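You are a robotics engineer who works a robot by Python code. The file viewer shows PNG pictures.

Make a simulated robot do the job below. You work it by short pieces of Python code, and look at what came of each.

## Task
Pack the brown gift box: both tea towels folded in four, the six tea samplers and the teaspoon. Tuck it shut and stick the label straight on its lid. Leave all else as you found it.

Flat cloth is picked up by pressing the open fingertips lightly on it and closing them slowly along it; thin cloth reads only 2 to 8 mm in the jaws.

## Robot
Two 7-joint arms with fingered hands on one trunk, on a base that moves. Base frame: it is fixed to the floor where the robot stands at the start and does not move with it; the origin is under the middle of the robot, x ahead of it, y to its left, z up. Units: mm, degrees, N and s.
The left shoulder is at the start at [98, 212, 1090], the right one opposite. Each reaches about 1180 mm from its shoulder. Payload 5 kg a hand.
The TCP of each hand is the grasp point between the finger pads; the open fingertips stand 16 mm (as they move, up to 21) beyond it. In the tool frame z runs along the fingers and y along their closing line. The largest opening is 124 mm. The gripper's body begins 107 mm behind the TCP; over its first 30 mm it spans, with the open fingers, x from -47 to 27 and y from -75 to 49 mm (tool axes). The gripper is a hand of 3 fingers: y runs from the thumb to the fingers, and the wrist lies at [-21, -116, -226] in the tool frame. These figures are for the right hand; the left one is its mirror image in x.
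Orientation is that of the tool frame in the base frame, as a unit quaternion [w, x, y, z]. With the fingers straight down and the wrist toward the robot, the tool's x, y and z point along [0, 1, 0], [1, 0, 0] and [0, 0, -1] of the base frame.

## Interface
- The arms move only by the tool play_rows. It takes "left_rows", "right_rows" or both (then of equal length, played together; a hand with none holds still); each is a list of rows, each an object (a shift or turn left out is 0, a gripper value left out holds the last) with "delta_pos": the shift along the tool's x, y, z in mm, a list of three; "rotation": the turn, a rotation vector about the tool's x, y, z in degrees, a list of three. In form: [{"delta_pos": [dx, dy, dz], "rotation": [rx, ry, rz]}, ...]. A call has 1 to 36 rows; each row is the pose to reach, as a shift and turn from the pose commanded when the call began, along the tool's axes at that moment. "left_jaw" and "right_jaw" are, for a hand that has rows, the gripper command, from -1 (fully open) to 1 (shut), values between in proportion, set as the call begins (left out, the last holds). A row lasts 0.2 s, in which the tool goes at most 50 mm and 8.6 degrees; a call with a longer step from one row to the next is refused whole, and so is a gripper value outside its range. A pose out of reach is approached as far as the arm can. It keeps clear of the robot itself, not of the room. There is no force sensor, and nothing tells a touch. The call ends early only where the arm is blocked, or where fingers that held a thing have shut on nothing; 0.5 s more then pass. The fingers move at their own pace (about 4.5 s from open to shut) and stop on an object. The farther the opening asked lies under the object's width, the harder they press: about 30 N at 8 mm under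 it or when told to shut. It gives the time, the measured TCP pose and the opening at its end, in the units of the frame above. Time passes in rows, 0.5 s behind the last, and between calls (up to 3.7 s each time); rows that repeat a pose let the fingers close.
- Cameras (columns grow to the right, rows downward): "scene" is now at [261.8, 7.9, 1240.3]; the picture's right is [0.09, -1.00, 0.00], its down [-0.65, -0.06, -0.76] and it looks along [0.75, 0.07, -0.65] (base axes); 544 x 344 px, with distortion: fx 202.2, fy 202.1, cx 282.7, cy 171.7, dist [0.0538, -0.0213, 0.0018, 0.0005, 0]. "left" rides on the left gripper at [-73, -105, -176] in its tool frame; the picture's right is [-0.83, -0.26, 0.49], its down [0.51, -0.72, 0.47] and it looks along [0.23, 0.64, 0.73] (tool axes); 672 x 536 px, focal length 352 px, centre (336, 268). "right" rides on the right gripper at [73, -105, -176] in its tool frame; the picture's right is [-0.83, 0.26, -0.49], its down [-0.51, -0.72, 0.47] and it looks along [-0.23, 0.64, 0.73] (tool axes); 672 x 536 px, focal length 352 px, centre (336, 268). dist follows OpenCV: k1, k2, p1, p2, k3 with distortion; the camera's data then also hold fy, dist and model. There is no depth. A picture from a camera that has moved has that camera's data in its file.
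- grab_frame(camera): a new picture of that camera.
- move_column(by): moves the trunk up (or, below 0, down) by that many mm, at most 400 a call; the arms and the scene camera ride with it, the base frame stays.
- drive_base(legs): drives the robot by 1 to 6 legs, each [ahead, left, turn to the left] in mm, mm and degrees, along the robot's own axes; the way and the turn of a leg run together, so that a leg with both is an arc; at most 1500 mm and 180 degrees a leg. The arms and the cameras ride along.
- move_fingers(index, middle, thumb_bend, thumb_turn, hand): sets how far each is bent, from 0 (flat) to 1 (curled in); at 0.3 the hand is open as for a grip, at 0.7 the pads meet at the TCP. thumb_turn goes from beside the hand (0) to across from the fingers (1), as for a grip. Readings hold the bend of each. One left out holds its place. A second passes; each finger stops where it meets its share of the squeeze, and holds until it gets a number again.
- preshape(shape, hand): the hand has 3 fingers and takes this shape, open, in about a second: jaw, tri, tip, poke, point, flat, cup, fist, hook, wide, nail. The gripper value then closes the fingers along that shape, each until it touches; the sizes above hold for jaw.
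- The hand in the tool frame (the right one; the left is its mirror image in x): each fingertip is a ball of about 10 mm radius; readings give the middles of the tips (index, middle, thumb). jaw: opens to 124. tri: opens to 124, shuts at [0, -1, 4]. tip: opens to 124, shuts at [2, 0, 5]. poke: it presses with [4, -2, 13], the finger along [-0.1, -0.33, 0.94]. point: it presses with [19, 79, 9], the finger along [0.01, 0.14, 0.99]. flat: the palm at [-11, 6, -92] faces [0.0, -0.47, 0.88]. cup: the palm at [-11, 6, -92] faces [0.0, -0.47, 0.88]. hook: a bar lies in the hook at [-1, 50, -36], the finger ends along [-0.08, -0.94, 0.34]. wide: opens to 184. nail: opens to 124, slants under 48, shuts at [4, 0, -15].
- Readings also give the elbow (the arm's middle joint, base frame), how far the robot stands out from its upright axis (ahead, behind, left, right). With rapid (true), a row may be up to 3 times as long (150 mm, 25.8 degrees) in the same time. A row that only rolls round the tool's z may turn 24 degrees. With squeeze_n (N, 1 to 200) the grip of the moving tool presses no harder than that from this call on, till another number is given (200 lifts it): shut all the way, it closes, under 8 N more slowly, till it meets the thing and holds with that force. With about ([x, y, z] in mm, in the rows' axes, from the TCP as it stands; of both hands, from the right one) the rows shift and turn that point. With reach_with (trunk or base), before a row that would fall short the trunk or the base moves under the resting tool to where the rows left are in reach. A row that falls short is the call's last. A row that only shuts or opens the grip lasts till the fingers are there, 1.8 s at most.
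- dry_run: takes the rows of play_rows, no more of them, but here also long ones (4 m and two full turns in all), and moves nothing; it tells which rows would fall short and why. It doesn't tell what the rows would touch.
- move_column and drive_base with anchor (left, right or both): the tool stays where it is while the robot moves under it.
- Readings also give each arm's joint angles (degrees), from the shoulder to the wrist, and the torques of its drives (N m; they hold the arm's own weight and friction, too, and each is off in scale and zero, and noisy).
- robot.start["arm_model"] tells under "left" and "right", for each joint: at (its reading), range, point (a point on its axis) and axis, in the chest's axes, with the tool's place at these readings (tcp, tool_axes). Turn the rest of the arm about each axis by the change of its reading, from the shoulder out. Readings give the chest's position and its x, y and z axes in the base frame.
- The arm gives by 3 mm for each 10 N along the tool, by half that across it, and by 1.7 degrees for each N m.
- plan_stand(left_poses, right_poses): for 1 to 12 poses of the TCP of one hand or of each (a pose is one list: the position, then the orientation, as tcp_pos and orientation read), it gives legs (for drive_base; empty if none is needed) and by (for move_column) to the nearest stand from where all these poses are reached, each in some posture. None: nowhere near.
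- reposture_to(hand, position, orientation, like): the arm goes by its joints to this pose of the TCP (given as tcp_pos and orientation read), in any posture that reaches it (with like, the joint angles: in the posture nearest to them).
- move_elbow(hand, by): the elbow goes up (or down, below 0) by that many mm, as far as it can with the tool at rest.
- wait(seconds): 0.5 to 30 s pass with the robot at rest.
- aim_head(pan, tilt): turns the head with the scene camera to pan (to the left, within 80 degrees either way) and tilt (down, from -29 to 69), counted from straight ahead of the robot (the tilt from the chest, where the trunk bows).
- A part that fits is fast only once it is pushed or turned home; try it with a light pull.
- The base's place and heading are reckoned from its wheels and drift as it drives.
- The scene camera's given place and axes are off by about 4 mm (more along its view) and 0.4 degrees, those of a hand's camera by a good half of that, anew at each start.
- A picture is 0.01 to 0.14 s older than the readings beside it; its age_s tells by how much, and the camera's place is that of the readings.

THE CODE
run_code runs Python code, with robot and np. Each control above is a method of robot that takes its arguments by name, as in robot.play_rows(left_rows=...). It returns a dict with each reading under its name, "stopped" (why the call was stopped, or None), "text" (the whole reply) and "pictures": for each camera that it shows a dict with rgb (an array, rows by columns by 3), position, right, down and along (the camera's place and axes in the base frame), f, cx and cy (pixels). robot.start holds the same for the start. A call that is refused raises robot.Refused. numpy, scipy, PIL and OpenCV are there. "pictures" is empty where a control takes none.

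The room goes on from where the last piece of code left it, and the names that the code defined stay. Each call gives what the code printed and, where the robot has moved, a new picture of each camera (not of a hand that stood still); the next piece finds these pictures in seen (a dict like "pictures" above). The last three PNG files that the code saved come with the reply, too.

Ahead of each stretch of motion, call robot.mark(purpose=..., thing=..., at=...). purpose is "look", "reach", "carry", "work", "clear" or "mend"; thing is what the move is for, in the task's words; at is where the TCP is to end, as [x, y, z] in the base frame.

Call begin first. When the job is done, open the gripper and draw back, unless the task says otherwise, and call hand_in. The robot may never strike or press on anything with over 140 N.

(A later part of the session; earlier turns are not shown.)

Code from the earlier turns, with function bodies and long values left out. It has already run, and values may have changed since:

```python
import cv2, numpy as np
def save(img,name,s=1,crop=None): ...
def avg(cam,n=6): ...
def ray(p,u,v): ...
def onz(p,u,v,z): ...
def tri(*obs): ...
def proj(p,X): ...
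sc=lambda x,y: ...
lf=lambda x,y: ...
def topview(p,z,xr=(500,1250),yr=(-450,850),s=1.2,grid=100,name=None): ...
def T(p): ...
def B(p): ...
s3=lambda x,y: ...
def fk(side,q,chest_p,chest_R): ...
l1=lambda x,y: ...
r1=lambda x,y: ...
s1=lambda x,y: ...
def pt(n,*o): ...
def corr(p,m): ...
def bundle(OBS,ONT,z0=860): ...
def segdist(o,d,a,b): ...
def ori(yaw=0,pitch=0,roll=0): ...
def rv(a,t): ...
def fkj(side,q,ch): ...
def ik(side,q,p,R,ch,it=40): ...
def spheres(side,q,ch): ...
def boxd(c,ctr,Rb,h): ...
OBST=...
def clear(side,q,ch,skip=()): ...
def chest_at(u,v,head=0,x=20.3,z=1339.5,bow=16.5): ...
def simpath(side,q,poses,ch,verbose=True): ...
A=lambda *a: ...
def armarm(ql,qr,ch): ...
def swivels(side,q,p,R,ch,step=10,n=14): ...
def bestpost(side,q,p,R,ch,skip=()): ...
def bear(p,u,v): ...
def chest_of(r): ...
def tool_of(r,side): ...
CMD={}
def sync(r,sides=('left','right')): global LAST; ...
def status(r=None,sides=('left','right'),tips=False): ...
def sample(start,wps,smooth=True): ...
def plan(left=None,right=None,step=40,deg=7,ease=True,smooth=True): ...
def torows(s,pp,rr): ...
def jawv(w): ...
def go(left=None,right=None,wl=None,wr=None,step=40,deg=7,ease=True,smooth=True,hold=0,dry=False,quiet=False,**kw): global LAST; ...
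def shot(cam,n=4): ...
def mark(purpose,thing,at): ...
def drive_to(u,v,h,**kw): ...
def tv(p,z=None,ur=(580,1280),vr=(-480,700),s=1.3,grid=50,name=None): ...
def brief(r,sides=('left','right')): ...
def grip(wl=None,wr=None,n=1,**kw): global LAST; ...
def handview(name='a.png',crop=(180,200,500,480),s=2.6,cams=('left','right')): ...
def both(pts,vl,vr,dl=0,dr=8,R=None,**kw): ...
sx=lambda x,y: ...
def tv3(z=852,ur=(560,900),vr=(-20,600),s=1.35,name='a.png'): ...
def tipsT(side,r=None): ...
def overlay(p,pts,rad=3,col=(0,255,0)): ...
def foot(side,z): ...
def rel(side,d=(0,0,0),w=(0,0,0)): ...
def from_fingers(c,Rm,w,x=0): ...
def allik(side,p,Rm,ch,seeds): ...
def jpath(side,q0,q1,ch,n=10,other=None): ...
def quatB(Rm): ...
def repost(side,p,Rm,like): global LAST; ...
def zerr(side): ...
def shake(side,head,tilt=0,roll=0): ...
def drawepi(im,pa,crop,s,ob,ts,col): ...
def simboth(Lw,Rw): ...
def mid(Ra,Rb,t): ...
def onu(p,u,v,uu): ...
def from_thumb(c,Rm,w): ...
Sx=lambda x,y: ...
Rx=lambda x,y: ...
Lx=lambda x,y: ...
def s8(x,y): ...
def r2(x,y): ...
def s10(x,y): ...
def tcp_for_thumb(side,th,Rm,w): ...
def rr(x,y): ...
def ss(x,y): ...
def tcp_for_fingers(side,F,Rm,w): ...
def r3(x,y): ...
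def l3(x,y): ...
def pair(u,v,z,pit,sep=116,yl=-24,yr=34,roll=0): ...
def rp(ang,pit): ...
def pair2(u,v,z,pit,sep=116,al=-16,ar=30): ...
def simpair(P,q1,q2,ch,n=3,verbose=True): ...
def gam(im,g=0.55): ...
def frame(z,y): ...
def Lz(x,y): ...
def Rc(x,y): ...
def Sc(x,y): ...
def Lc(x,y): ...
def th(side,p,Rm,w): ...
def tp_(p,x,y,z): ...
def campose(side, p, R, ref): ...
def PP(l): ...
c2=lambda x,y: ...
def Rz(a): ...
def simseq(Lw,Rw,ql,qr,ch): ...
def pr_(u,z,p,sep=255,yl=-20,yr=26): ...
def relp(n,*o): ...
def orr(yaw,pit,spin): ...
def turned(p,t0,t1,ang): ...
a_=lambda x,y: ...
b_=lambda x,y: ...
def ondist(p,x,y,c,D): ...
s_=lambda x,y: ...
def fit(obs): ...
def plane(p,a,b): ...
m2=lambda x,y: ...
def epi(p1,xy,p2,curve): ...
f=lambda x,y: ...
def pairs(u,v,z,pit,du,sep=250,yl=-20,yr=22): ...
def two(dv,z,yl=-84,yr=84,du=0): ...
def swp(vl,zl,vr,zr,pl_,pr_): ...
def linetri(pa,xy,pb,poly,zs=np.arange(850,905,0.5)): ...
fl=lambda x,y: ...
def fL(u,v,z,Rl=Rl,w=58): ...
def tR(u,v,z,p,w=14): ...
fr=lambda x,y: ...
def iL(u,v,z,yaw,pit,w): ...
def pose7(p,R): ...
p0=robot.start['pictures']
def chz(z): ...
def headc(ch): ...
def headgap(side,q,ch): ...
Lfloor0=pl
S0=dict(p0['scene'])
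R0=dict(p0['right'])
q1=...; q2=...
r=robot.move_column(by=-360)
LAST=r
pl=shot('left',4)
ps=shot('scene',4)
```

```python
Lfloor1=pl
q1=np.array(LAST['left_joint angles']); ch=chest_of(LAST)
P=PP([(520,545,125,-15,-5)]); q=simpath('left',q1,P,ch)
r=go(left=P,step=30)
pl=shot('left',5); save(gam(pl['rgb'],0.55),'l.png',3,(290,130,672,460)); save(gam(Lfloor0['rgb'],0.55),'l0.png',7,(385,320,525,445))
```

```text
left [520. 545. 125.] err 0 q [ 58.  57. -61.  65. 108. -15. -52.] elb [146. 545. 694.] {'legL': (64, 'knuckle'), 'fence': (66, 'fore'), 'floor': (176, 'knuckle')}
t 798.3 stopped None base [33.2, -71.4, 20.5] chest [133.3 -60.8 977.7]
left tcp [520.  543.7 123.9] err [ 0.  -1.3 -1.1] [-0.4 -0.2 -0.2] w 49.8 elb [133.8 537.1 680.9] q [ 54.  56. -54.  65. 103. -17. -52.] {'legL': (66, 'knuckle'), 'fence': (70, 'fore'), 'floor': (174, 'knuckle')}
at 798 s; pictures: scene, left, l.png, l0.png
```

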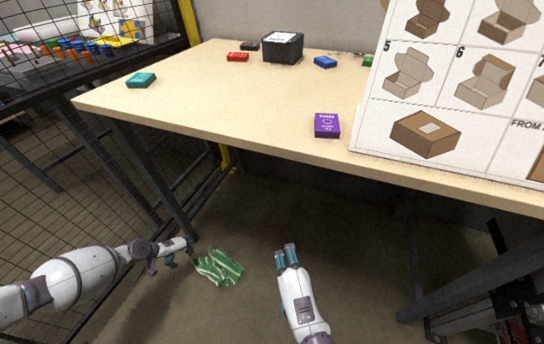

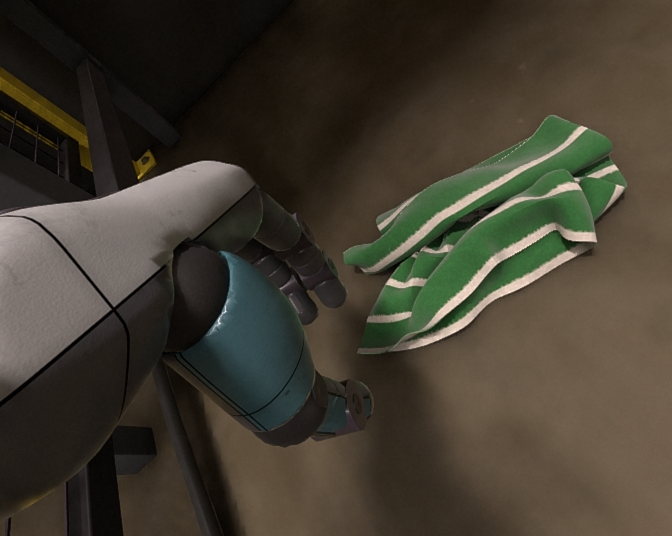

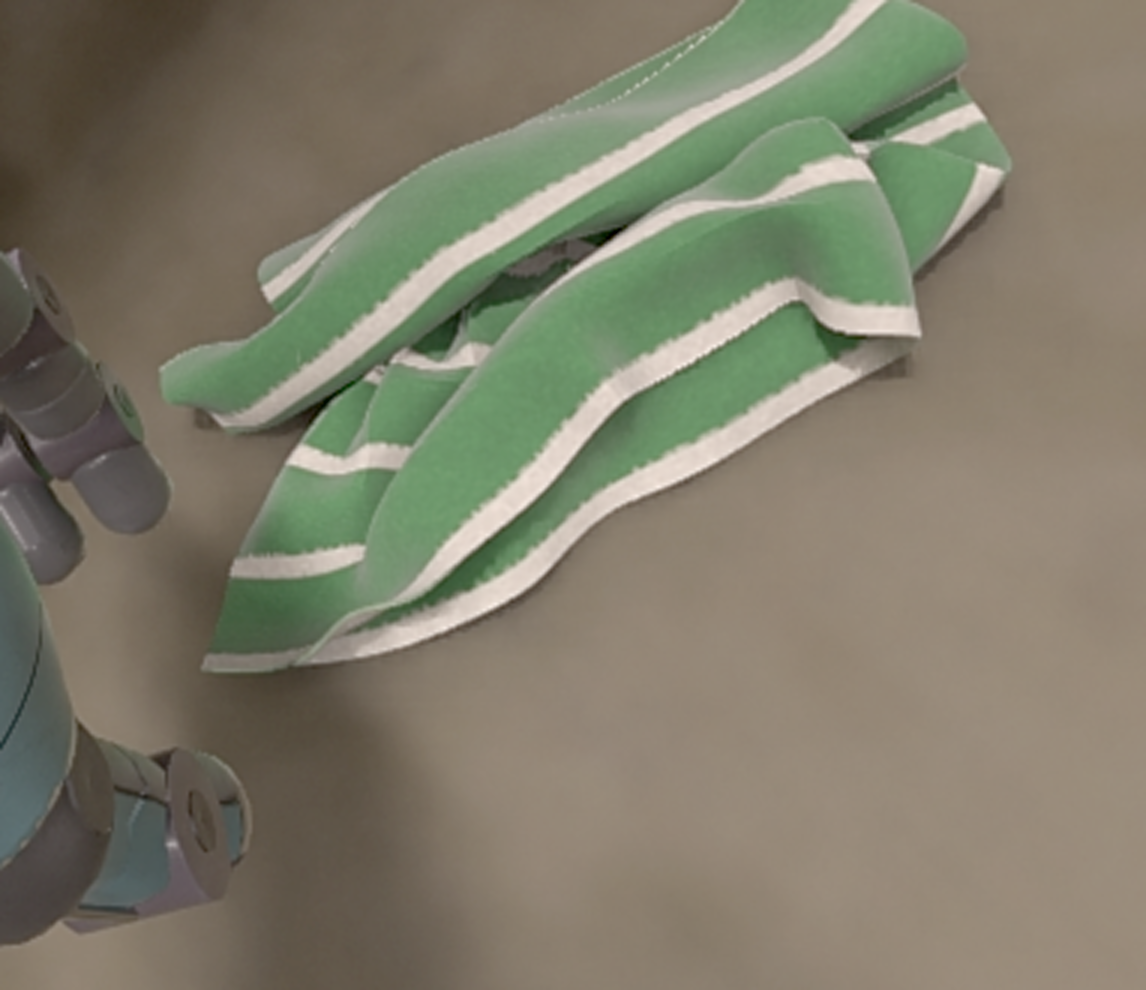

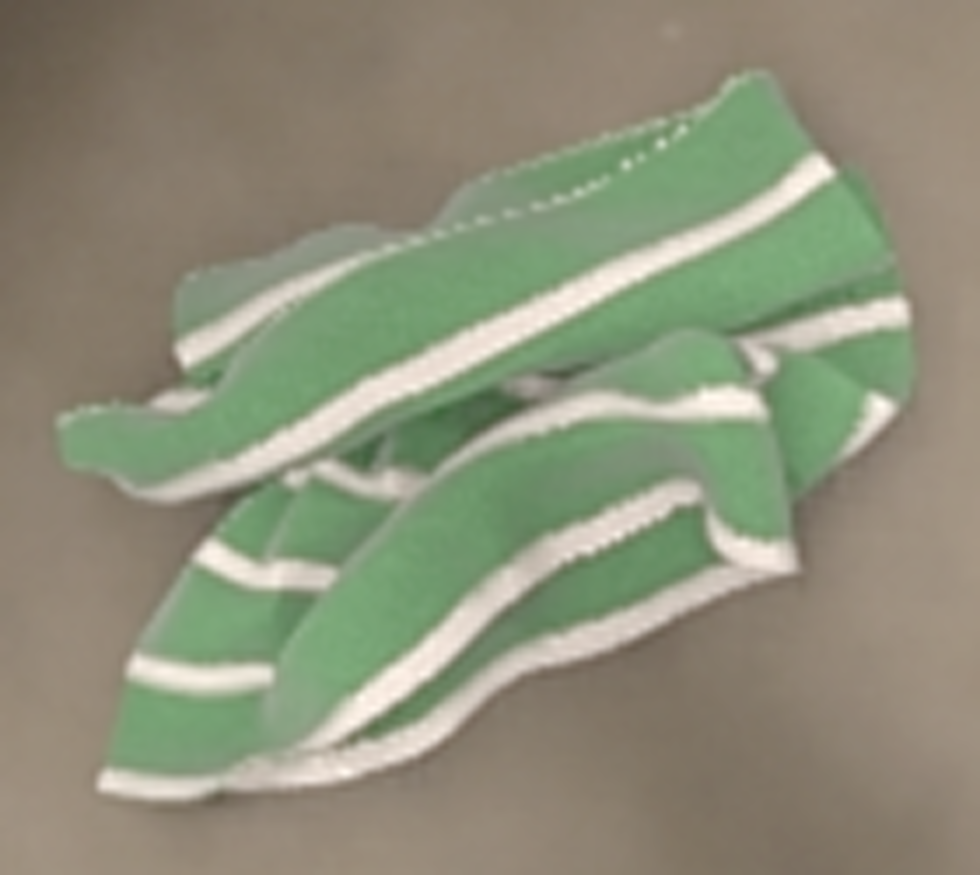

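```python
Lfloor2=pl
save(gam(Lfloor1['rgb'],0.55),'a.png',8,(390,225,500,360)); save(gam(Lfloor2['rgb'],0.55),'b.png',7,(500,105,640,275))
```

```text
at 798 s; pictures: a.png, b.png
```

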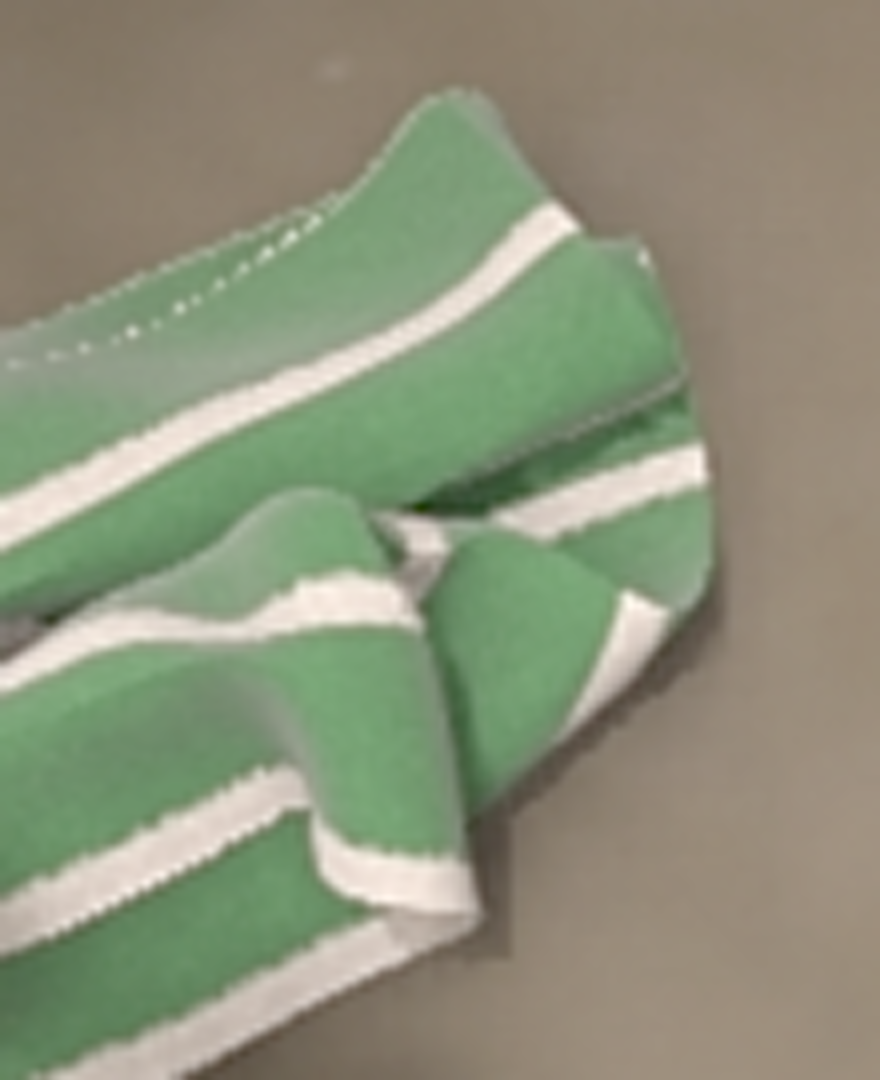

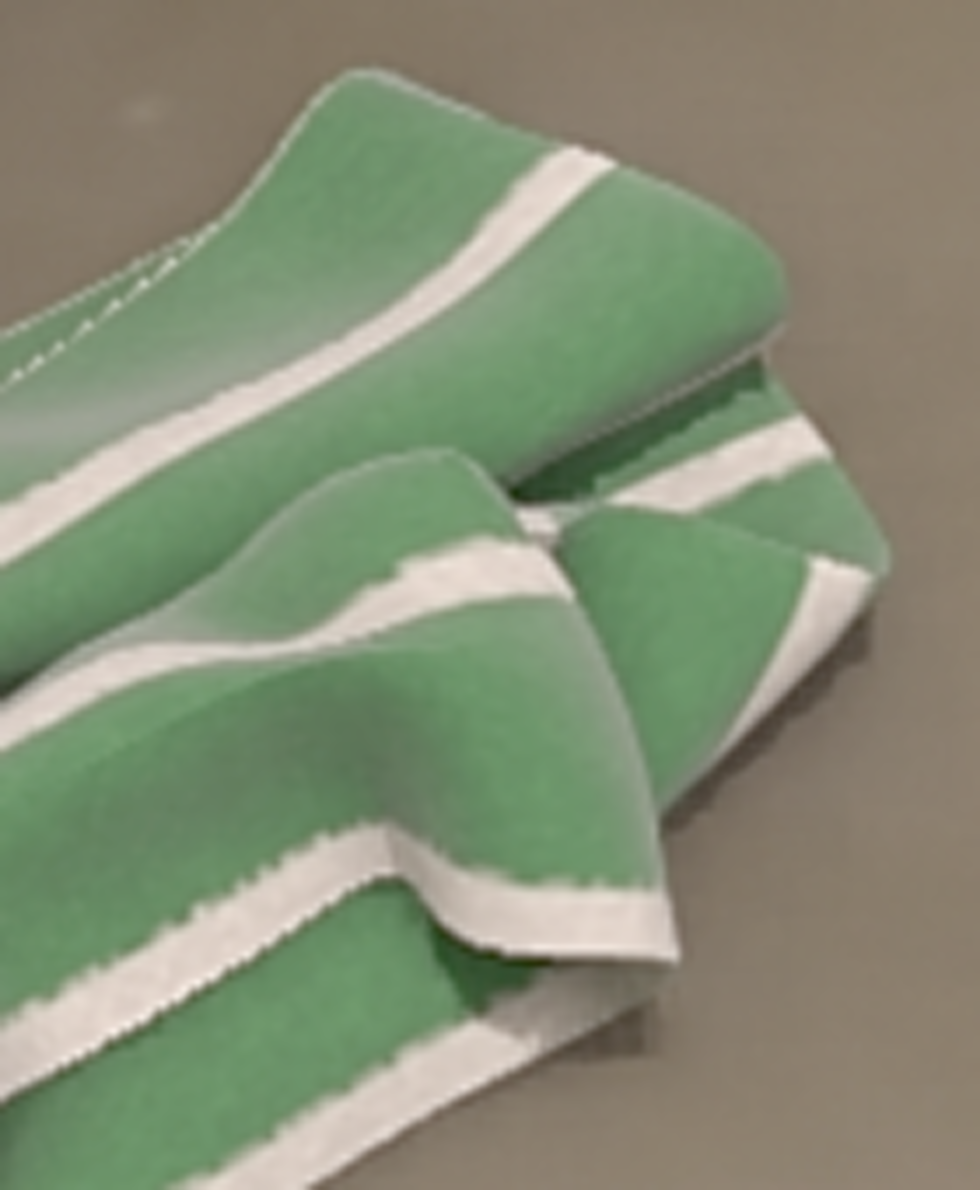

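```python
fa=lambda x,y:(390+(x+.5)/8-.5,225+(y+.5)/8-.5); fb=lambda x,y:(500+(x+.5)/7-.5,105+(y+.5)/7-.5)
for n,a,b in [('looptop',(478,908),(676,958)),('kink',(305,805),(392,872)),('s7top',(415,605),(558,572)),('crest',(305,490),(440,450)),('low',(400,955),(540,1050)),('dent',(325,880),(470,945)),('outer s',(660,610),(868,575)),('green',(450,95),(360,72))]:
    pt(n,(Lfloor1,*fa(*a)),(Lfloor2,*fb(*b)))
```

```text
looptop [492.  362.5  22.5] [0.1, 0.1]
kink [517.9 371.6  26.1] [0.4, 0.4]
s7top [523.8 341.7  41.6] [0.1, 0.1]
crest [538.  343.4  56.7] [1.7, 1.7]
low [496.6 375.1  14.9] [0.5, 0.5]
dent [504.8 376.2  30.9] [0.4, 0.4]
outer s [508.1 316.3  24.1] [0.6, 0.6]
green [601.  279.8  20.4] [0.3, 0.3]
at 798 s; pictures: none, as the robot has not moved
```

```python
pt('s1',(Lfloor1,*fa(558,213)),(Lfloor2,*fb(590,155))); pt('s2',(Lfloor1,*fa(682,375)),(Lfloor2,*fb(770,335))); pt('s1b',(Lfloor1,*fa(400,335)),(Lfloor2,*fb(420,305)))
q1=np.array(LAST['left_joint angles']); ch=chest_of(LAST)
P=PP([(530,450,135,20,0),(552,340,125,60,0),(560,275,95,85,0),(580,285,20,85,0)]); q=simpath('left',q1,P,ch)
print(armarm(q,LAST['right_joint angles'],ch))
go(left=P,dry=True);
```

```text
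s1 [566.1 284.6  27.4] [0.8, 0.8]
s2 [539.7 287.6  13.6] [0.5, 0.5]
s1b [562.8 315.3  34.5] [0.6, 0.6]
left [530. 450. 135.] err 0 q [ 31.  37. -16.  84.  10. -32.  38.] elb [ 27. 418. 575.] {'legL': (125, 'knuckle'), 'floor': (188, 'knuckle'), 'fence': (217, 'fore')}
left [552. 340. 125.] err 0 q [ 32.   5.  -1.  87. -29. -56.  66.] elb [ 60. 184. 489.] {'floor': (178, 'knuckle'), 'legL': (213, 'knuckle'), 'fence': (329, 'knuckle')}
left [560. 275.  95.] err 0 q [ 38.  -8.   3.  77. -47. -66.  88.] elb [125.  90. 488.] {'floor': (148, 'knuckle'), 'legL': (275, 'knuckle'), 'fence': (393, 'knuckle')}
left [580. 285.  20.] err 0 q [ 46.  -6.   4.  58. -50. -59.  98.] elb [184. 117. 491.] {'floor': (73, 'knuckle'), 'legL': (261, 'knuckle'), 'fence': (383, 'knuckle')}
(75, 'elbow', 'cam')
18 rows: every row is in reach
at 798 s; pictures: scene
```

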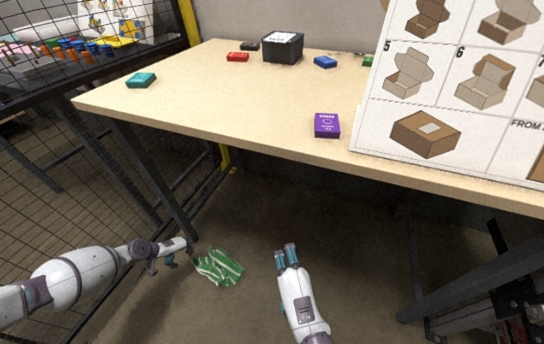

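```python
mark('mend','green tea towel',A(580,285,20))
P=PP([(530,450,135,20,0),(552,340,125,60,0),(562,272,90,85,0)])
r=go(left=P,wl=40,step=35,deg=8)
pl=shot('left',5); Lfloor3=pl; save(gam(pl['rgb'],0.55),'l.png',3,(290,160,640,500)); print(tipsT('left'))
```

```text
t 801.9 stopped None base [33.2, -71.4, 20.5] chest [132.8 -60.9 978.4]
left tcp [562.3 271.3  90.4] err [ 0.3 -0.7  0.4] [-0.1 -0.5 -0.1] w 38.2 elb [121.9 193.6 487. ] q [ 40.   6. -16.  76. -33. -76. 102.] {'floor': (143, 'knuckle'), 'legL': (278, 'knuckle'), 'fence': (396, 'knuckle')}
[[572.8 298.9  85.6]
 [548.7 302.6  85.7]
 [560.  240.7  86. ]]
at 802 s; pictures: scene, left, l.png
```

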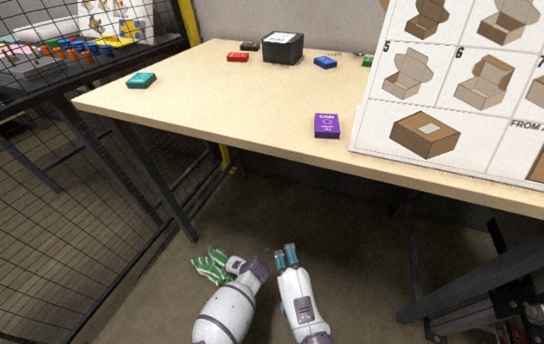

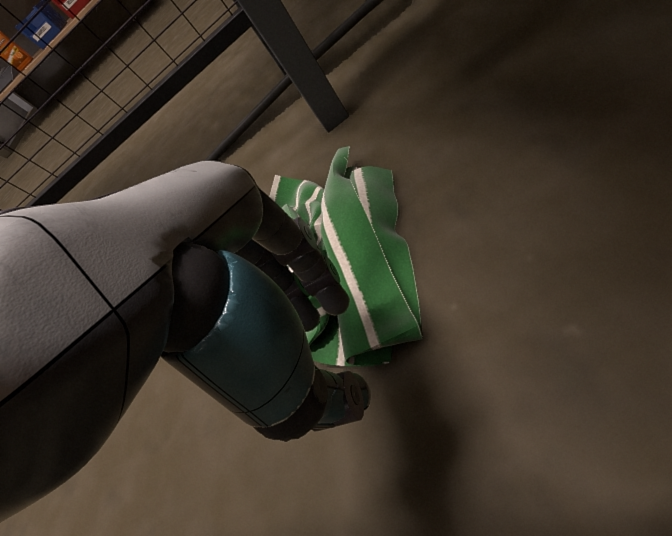

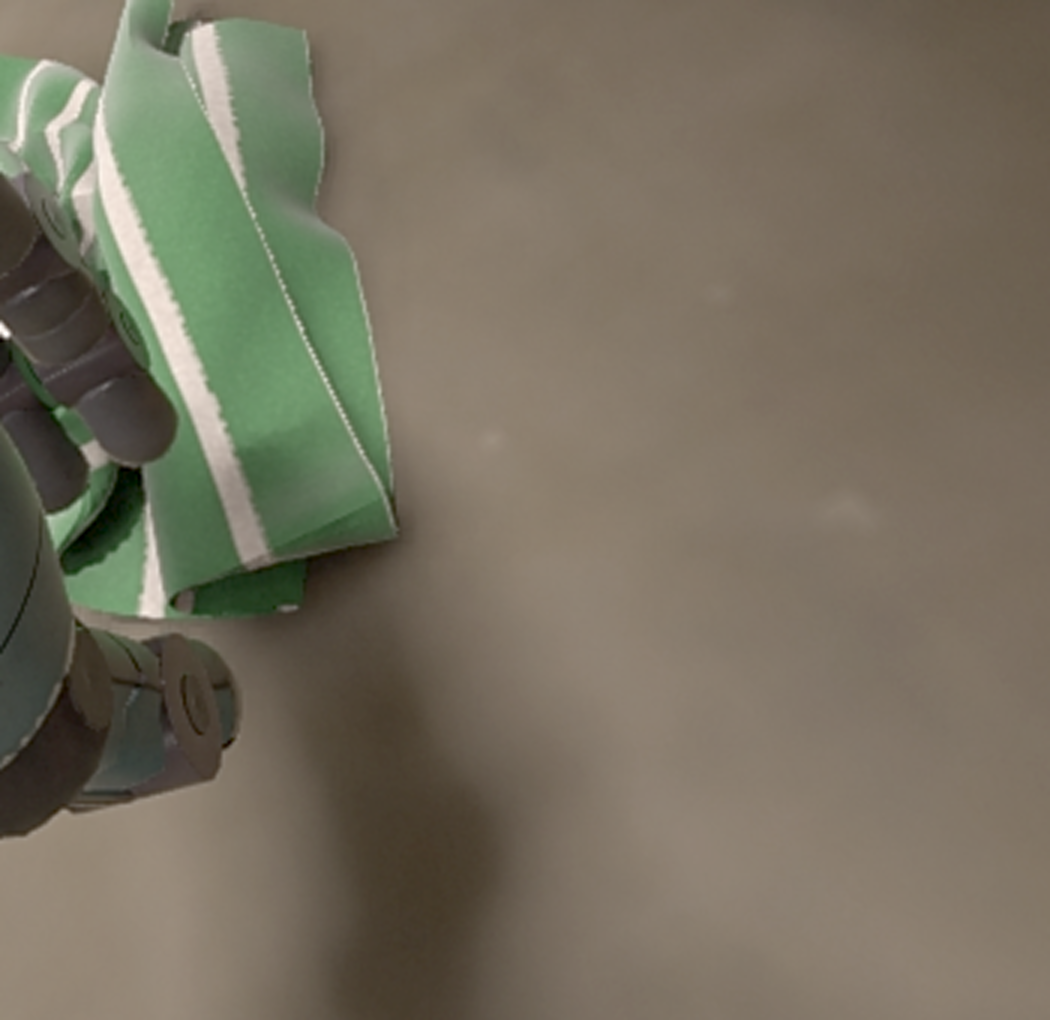

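```python
fc=lambda x,y:(290+(x+.5)/3-.5,160+(y+.5)/3-.5)
save(gam(pl['rgb'],0.45),'l.png',9,(325,290,440,380))
pt('s1top',(Lfloor3,*fc(255,555)),(Lfloor2,*fb(590,155)),(Lfloor1,*fa(558,213)))
pt('cornertop',(Lfloor3,*fc(385,497)),(Lfloor2,*fb(345,75)),(Lfloor1,*fa(435,97)))
pt('pleat corner',(Lfloor3,*fc(292,607)),(Lfloor1,*fa(645,258)))
pt('botcorner',(Lfloor3,*fc(305,32)),(Lfloor0,385+180/7,320+282/7))
pt('topcorner',(Lfloor3,349,147),(Lfloor2,290+163/3,130+370/3))
for z in (5,12,20): print(z,tp_(pl,*fc(397,537),z),tp_(pl,*fc(258,567),z),tp_(pl,*fc(303,563),z))
pt('floor speck',(Lfloor3,*fc(490,438)),(Lfloor2,*fb(150,108)),(Lfloor1,*fa(335,70)))
```

```text
s1top [567.1 286.8  29.1] [4.7, 2.7, 2.4]
cornertop [602.1 284.   23.8] [4.4, 2.3, 2.3]
pleat corner [565.9 279.5   8.4] [4.3, 4.3]
botcorner [662.2 450.1  18.6] [4.4, 4.4]
topcorner [643.5 506.2  33.6] [3.8, 3.8]
5 [601. 286.   5.] [564. 300.   5.] [576. 294.   5.]
12 [602. 282.  12.] [566. 296.  12.] [577. 290.  12.]
20 [602. 279.  20.] [568. 292.  20.] [579. 286.  20.]
floor speck [630.4 288.5   9.7] [5.8, 3.2, 2.8]
at 802 s; pictures: l.png
```

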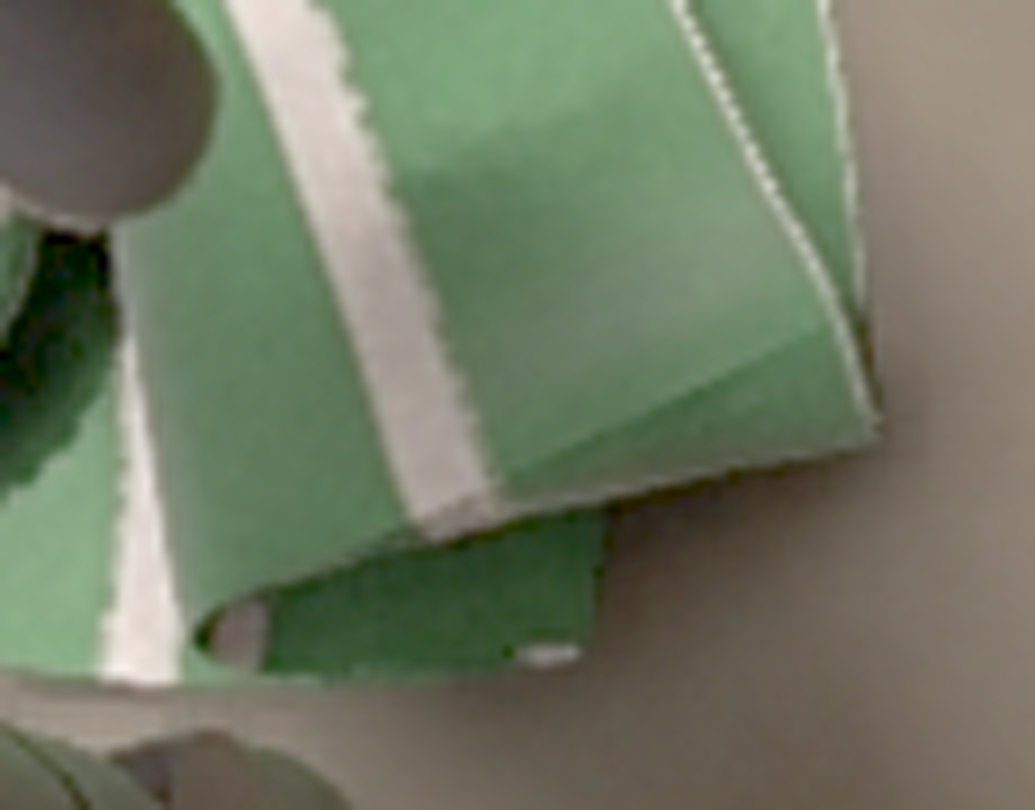

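```python
Rg=ori(77,0)
P=[(A(586,285,50),ori(79,0)),(A(588,286,23),Rg)]
r=go(left=P,step=12)
pl=shot('left',3); save(gam(pl['rgb'],0.45),'l.png',4,(270,230,480,460)); print(tipsT('left'))
```

```text
t 803.9 stopped None base [33.2, -71.4, 20.5] chest [132.9 -61.  977.9]
left tcp [588.7 284.8  24.1] err [ 0.7 -1.2  1.1] [-0.  -0.1 -0.1] w 38.2 elb [176.3 230.3 495.9] q [ 48.  10. -26.  60. -28. -65. 106.] {'floor': (77, 'knuckle'), 'legL': (260, 'knuckle'), 'fence': (383, 'knuckle')}
[[602.9 310.6  19.2]
 [579.8 316.   19.6]
 [582.1 254.8  19.7]]
at 804 s; pictures: scene, left, l.png
```

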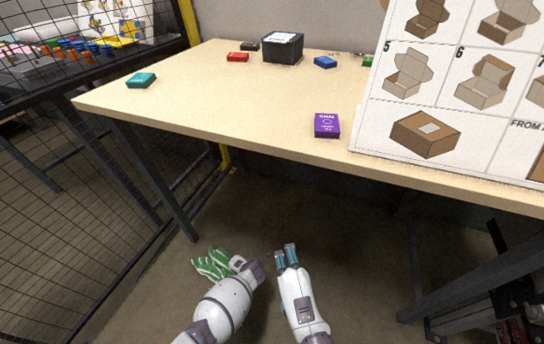

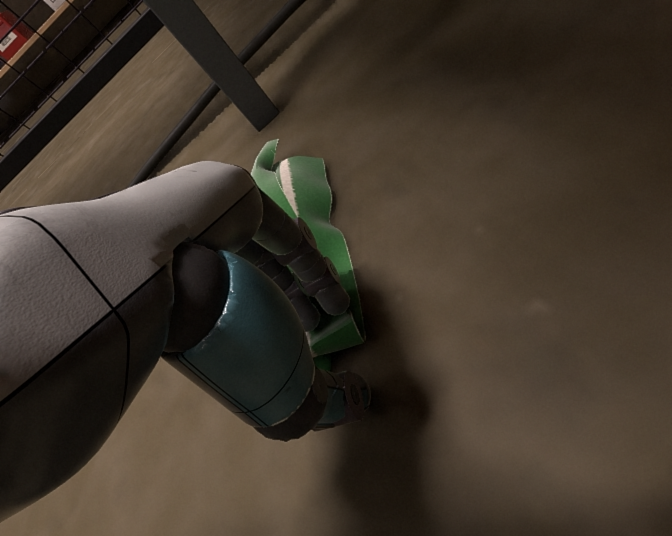

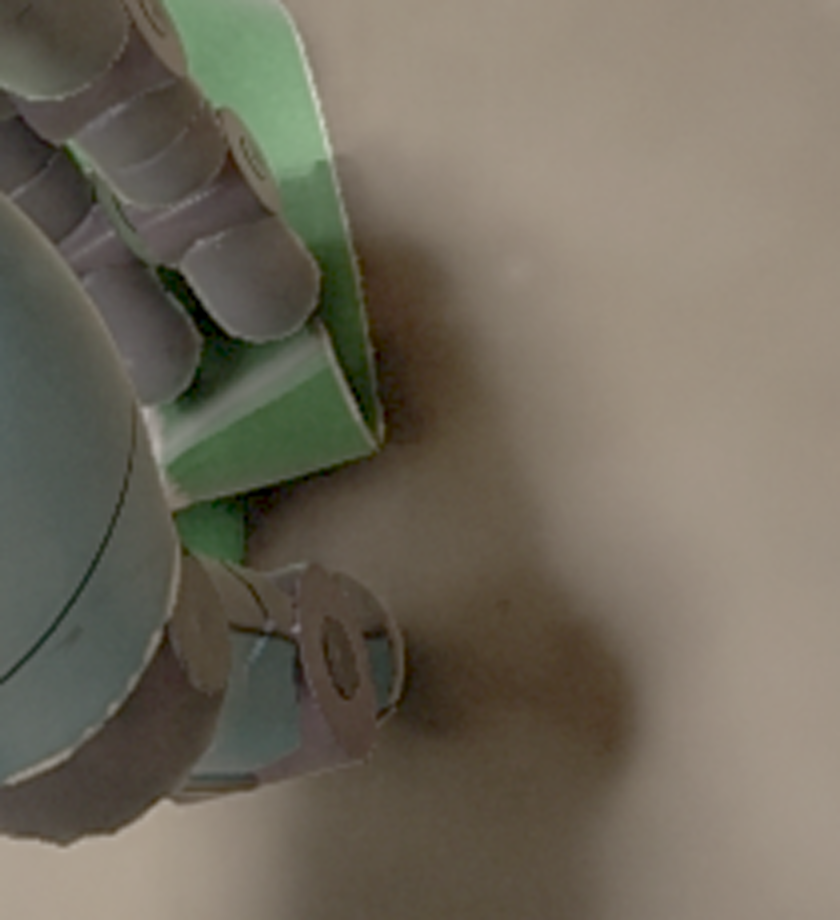

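```python
r=go(left=[(A(585,287,17),Rg)],step=6); print(tipsT('left'),r['left_fingertips'])
```

```text
t 804.9 stopped None base [33.2, -71.4, 20.5] chest [132.4 -61.3 978. ]
left tcp [587.7 286.   21.5] err [ 2.7 -1.   4.5] [ 0.3 -0.3 -0.2] w 39.8 elb [177.4 230.1 495.8] q [ 48.  10. -26.  59. -29. -64. 107.] {'floor': (74, 'knuckle'), 'legL': (260, 'knuckle'), 'fence': (383, 'knuckle')}
[[602.  311.8  16.8]
 [580.4 318.4  18.6]
 [581.1 256.   16.9]] [[-8.0, 28.4, 4.9], [14.6, 29.9, 3.0], [-0.4, -30.7, 4.4]]
at 805 s; pictures: scene
```

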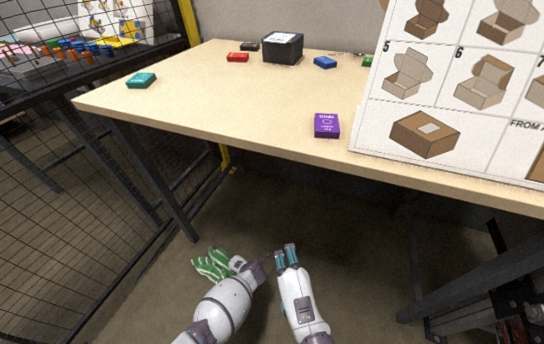

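```python
p_=A(587,286,19)+Rg[:,1]*19
r=go(left=[(p_,Rg)],wl=0,step=2.7,ease=False,hold=2); print(r['left_fingertips'])
r=go(left=[(p_+A(-6,4,50),Rg),(p_+A(-30,30,130),ori(62,0))],step=22); print(r['left_fingertips'])
pl=shot('left',3); save(gam(pl['rgb'],0.5),'l.png',2.5,(230,150,600,536))
```

```text
t 807.2 stopped None base [33.2, -71.4, 20.5] chest [132.6 -61.2 977.9]
left tcp [592.7 303.7  21.8] err [ 1.4 -0.8  2.8] [-0.  -0.1 -0.1] w 0.0 elb [182.1 237.7 498.1] q [ 48.  11. -25.  58. -28. -63. 106.] {'floor': (75, 'knuckle'), 'legL': (241, 'knuckle'), 'fence': (364, 'knuckle')}
[[-5.6, 6.0, 6.9], [14.3, 6.8, 3.2], [3.6, -11.7, 4.4]]
t 809.4 stopped None base [33.2, -71.4, 20.5] chest [133.1 -60.9 977.7]
left tcp [561.5 333.3 148.9] err [ 0.3 -1.2 -0.1] [-0.2 -0.4 -0.1] w 0.0 elb [ 77.7 332.1 521.1] q [ 37.  24. -25.  90. -18. -69.  88.] {'floor': (201, 'knuckle'), 'legL': (217, 'knuckle'), 'fence': (308, 'elbow')}
[[-9.4, 1.9, 5.5], [14.8, 8.0, 2.8], [3.9, -7.1, 3.2]]
at 809 s; pictures: scene, left, l.png
```

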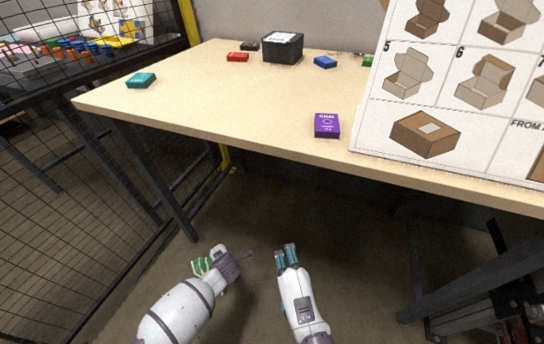

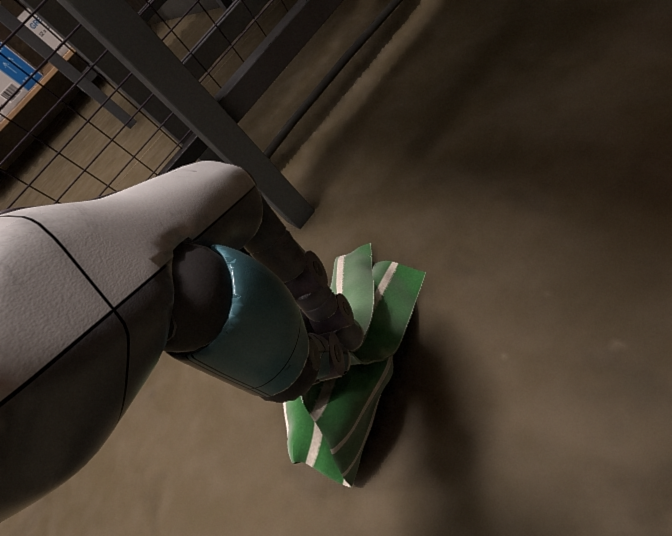

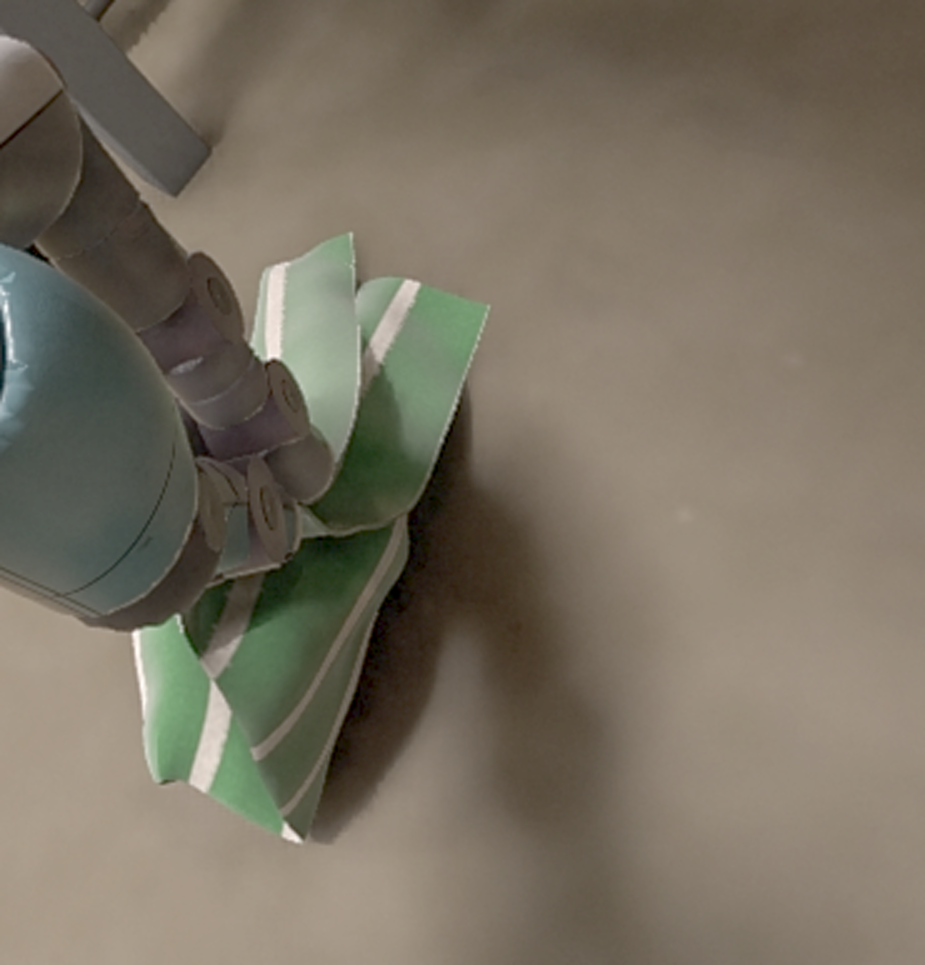

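```python
q1=np.array(LAST['left_joint angles']); ch=chest_of(LAST)
P=PP([(520,350,300,35,0),(505,350,450,0,0),(500,340,560,-30,0)]); q=simpath('left',q1,P,ch); print(armarm(q,LAST['right_joint angles'],ch))
for z in (1060,1200,1341):
    c_=chz(z); q,e=ik('left',q,P[-1][0]+A(0,0,z-978),P[-1][1],c_); print(z,np.round(q),np.round(fkj('left',q,c_)[2][3]),clear('left',q,c_))
```

```text
left [520. 350. 300.] err 0 q [ 29.  46. -24. 116.  -2. -66.  71.] elb [ 15. 471. 621.] {'fence': (169, 'elbow'), 'legL': (216, 'knuckle'), 'table': (304, 'fore')}
left [505. 350. 450.] err 0 q [ 28.  74. -22. 130.  24. -47.  52.] elb [ 38. 601. 818.] {'fence': (39, 'elbow'), 'table': (212, 'fore'), 'legL': (232, 'knuckle')}
left [500. 340. 560.] err 0 q [ 34.  94. -22. 133.  63. -29.  13.] elb [ 72. 628. 978.] {'fence': (12, 'elbow'), 'table': (141, 'palm'), 'legL': (234, 'wrist')}
(262, 'knuckle', 'knuckle')
1060 [ 33.  87. -19. 130.  66. -36.   7.] [  47.  626. 1011.] {'fence': (14, 'elbow'), 'table': (88, 'palm'), 'legL': (234, 'wrist')}
1200 [ 32.  80. -24. 126.  69. -43.   2.] [  24.  613. 1097.] {'fence': (27, 'elbow'), 'table': (51, 'knuckle'), 'legL': (251, 'palm')}
1341 [ 29.  75. -30. 122.  70. -47.  -1.] [  12.  601. 1208.] {'fence': (39, 'elbow'), 'table': (145, 'knuckle'), 'legL': (306, 'knuckle')}
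at 809 s; pictures: none, as the robot has not moved
```

```python
P=PP([(525,345,240,42,0),(500,335,330,20,0)]); q=simpath('left',q1,P,ch)
for z in (1060,1200,1341):
    c_=chz(z); q,e=ik('left',q,P[-1][0]+A(0,0,z-978),P[-1][1],c_); print(z,np.round(q),np.round(fkj('left',q,c_)[2][3]),clear('left',q,c_))
mark('mend','green tea towel',A(500,335,690))
r=go(left=P,step=30)
r=robot.move_column(by=363); LAST=r; sync(r); status(r)
pl=shot('left',2); ps=shot('scene',4); save(gam(ps['rgb'],0.7),'s.png',5,(170,190,330,320))
```

```text
left [525. 345. 240.] err 0 q [ 31.  39. -26. 108.  -8. -65.  76.] elb [ 23. 428. 584.] {'fence': (212, 'elbow'), 'legL': (218, 'knuckle'), 'floor': (293, 'knuckle')}
left [500. 335. 330.] err 0 q [ 27.  55. -26. 121.   3. -58.  65.] elb [ 10. 520. 676.] {'fence': (120, 'elbow'), 'legL': (241, 'knuckle'), 'table': (297, 'fore')}
1060 [ 28.  54. -28. 119.   5. -58.  64.] [  6. 517. 751.] {'fence': (123, 'elbow'), 'table': (239, 'fore'), 'legL': (241, 'knuckle')}
1200 [ 23.  54. -32. 115.   7. -58.  63.] [  4. 514. 890.] {'fence': (126, 'elbow'), 'table': (155, 'palm'), 'legL': (241, 'knuckle')}
1341 [ 17.  53. -36. 111.   9. -58.  63.] [   2.  509. 1031.] {'table': (61, 'knuckle'), 'fence': (131, 'elbow'), 'legL': (241, 'knuckle')}
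t 811.6 stopped None base [33.2, -71.4, 20.5] chest [133.3 -60.8 977.4]
left tcp [499.4 334.5 329.6] err [-0.6 -0.5 -0.4] [ 0.1 -0.2  0.1] w 0.0 elb [ 10.2 521.5 677.9] q [ 28.  55. -27. 121.   3. -58.  66.] {'fence': (118, 'elbow'), 'legL': (242, 'knuckle'), 'floor': (383, 'knuckle')}
t 816.7 stopped None base [33.1, -71.4, 20.5] chest [  36.2  -76.5 1343.9]
left tcp [497.9 334.  691.1] err [0. 0. 0.] [0. 0. 0.] w 0.0 elb [-50.3 410.5 951.9] q [  7.  37. -15. 111.   9. -60.  42.] {'fence': (229, 'elbow'), 'legL': (243, 'knuckle'), 'sign': (316, 'cam')}
right tcp [498.6  39.6 901.8] err [0. 0. 0.] [0. 0. 0.] w 41.0 elb [ -33.2 -379.8  884.8] q [ -5.  11. -28. 130. -18. -24.  17.] {'conv': (141, 'elbow'), 'sign': (181, 'knuckle'), 'bfront': (393, 'knuckle')}
at 818 s; pictures: scene, right, left, s.png
```

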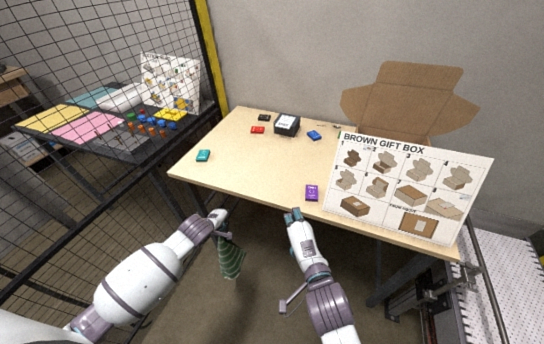

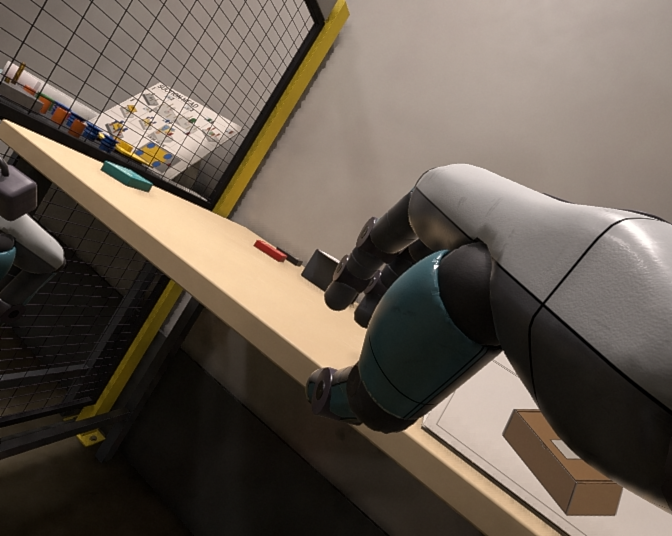

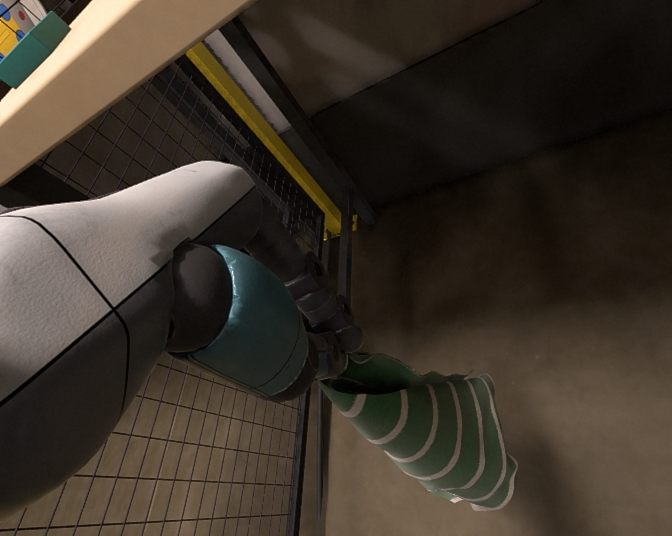

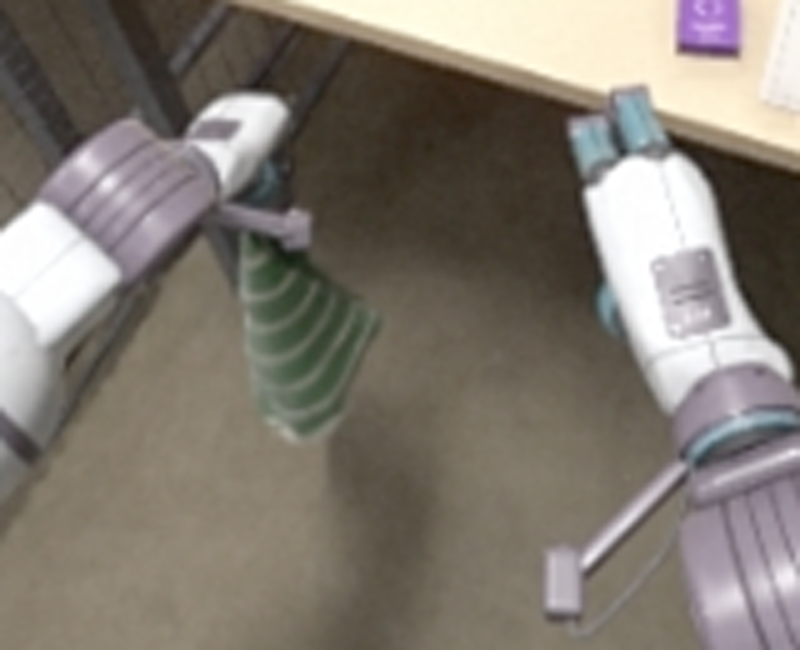

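```python
Lw=PP([(505,335,900,14,14),(545,335,1130,6,20),(630,330,1290,-6,14),(735,320,1310,-15,4)])
Rw=[(A(510,50,930),ori(34,48)),(A(530,70,980),mid(ori(32,46),shake('right',50,10),0.35)),(A(570,100,1040),mid(ori(32,46),shake('right',50,10),0.7)),(A(615,135,1085),shake('right',50,10))]
qL=np.array(LAST['left_joint angles']); qR=np.array(LAST['right_joint angles']); ch=chest_of(LAST)
q1,q2=simpair(list(zip(Lw,Rw)),qL,qR,ch,n=4); print(np.round(fkj('right',q2,ch)[2][[3,6]]),np.round(fkj('left',q1,ch)[2][[3,6]]))
print(np.round(shake('right',50,10),2))
```

```text
[508. 192. 915.] err 0 gap 162 L [  4  47  -6 132  13 -64  42] R [ -1  13 -29 131 -15 -26  17] {'table': (57, 'lknuckle')}
[ 538.  202. 1055.] err 0 gap 191 L [ 24  58   0 139  38 -75  39] R [ -5  -4 -23 131 -12 -27  28] {}
[ 600.  215. 1165.] err 0 gap 272 L [ 65  54 -17 120  61 -88  24] R [ -3 -19 -22 130 -18 -30  51] {}
[ 675.  228. 1198.] err 0 gap 275 L [ 82  42 -28  97  64 -95   9] R [  7 -19 -28 125 -38 -42  96] {}
[[  25. -121.  891.]
 [ 434.   48. 1095.]] [[ 316.  495. 1221.]
 [ 649.  365. 1485.]]
[[ 0.1  0.8  0.6]
 [ 0.1 -0.6  0.8]
 [ 1.   0.  -0.2]]
at 818 s; pictures: none, as the robot has not moved
```

```python
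Lw=PP([(505,330,900,14,14),(548,305,1130,4,18),(635,265,1290,-8,12),(735,235,1310,-15,4)])
Rs=shake('right',64,8)
Rw=[(A(515,30,930),ori(34,48)),(A(545,25,980),mid(ori(32,46),Rs,0.35)),(A(600,35,1040),mid(ori(32,46),Rs,0.7)),(A(650,60,1085),Rs)]
q1,q2=simpair(list(zip(Lw,Rw)),qL,qR,ch,n=4); print(np.round(fkj('right',q2,ch)[2][[3,6]]),clear('right',q2,ch))
go(left=Lw,right=Rw,dry=True);
```

```text
[510. 180. 915.] err 0 gap 170 L [  4  47  -6 132  12 -65  42] R [ -1  16 -28 131 -14 -25  18] {'table': (57, 'lknuckle')}
[ 546.  165. 1055.] err 0 gap 209 L [ 30  55  -5 139  38 -80  38] R [  0   8 -20 133  -1 -32  32] {}
[ 618.  150. 1165.] err 0 gap 293 L [ 69  46 -20 122  57 -96  27] R [  5  -4 -13 132   9 -39  46] {}
[ 692.  148. 1198.] err 0 gap 348 L [ 83  36 -30 101  59 -98  16] R [ 11 -18  -8 128  11 -45  57] {}
[[  59. -131.  884.]
 [ 496.  -68. 1089.]] {'sign': (84, 'knuckle'), 'table': (206, 'palm'), 'bfront': (243, 'knuckle')}
21 rows: every row is in reach
at 822 s; pictures: scene
```

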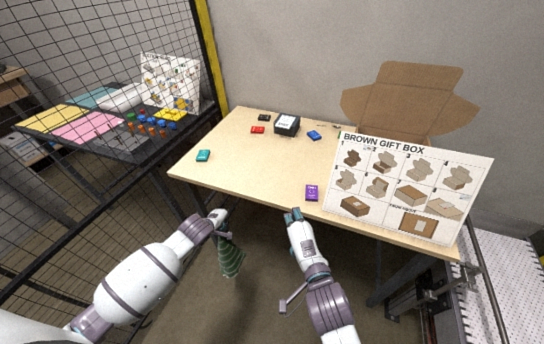

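```python
Rs=shake('right',62,15)
Rw=[(A(520,30,930),ori(34,48)),(A(555,25,985),mid(ori(32,46),Rs,0.35)),(A(610,35,1050),mid(ori(32,46),Rs,0.7)),(A(655,55,1100),Rs)]
mark('mend','green tea towel',Lw[-1][0])
r=go(left=Lw,right=Rw,wr=70,step=35,deg=7)
r=robot.wait(seconds=1.0); LAST=r
pl=shot('left',2); pr=shot('right',2); ps=shot('scene',4); save(gam(ps['rgb'],0.7),'s.png',5,(190,20,330,190)); save(gam(pr['rgb'],0.7),'r.png',1.5); save(gam(pl['rgb'],0.6),'l.png',3,(280,280,600,536))
```

```text
t 827.0 stopped None base [33.2, -71.4, 20.5] chest [  36.5  -76.4 1343.9]
left tcp [ 738.   234.2 1311.2] err [ 3.  -0.8  1.2] [-0.1  0.  -0.4] w 0.0 elb [ 357.4  452.8 1208.9] q [ 83.  35. -29. 100.  58. -99.  16.] {'fence': (187, 'elbow'), 'sign': (366, 'knuckle'), 'legL': (404, 'elbow')}
right tcp [ 655.9   56.3 1100.7] err [0.9 1.3 0.7] [0.  0.1 0.3] w 67.2 elb [ 191.2 -329.6  871.9] q [ 23.  10. -26. 130.  -8. -57.  99.] {'sign': (93, 'knuckle'), 'conv': (181, 'elbow'), 'bfront': (251, 'knuckle')}
at 829 s; pictures: scene, right, left, s.png, r.png, l.png
```

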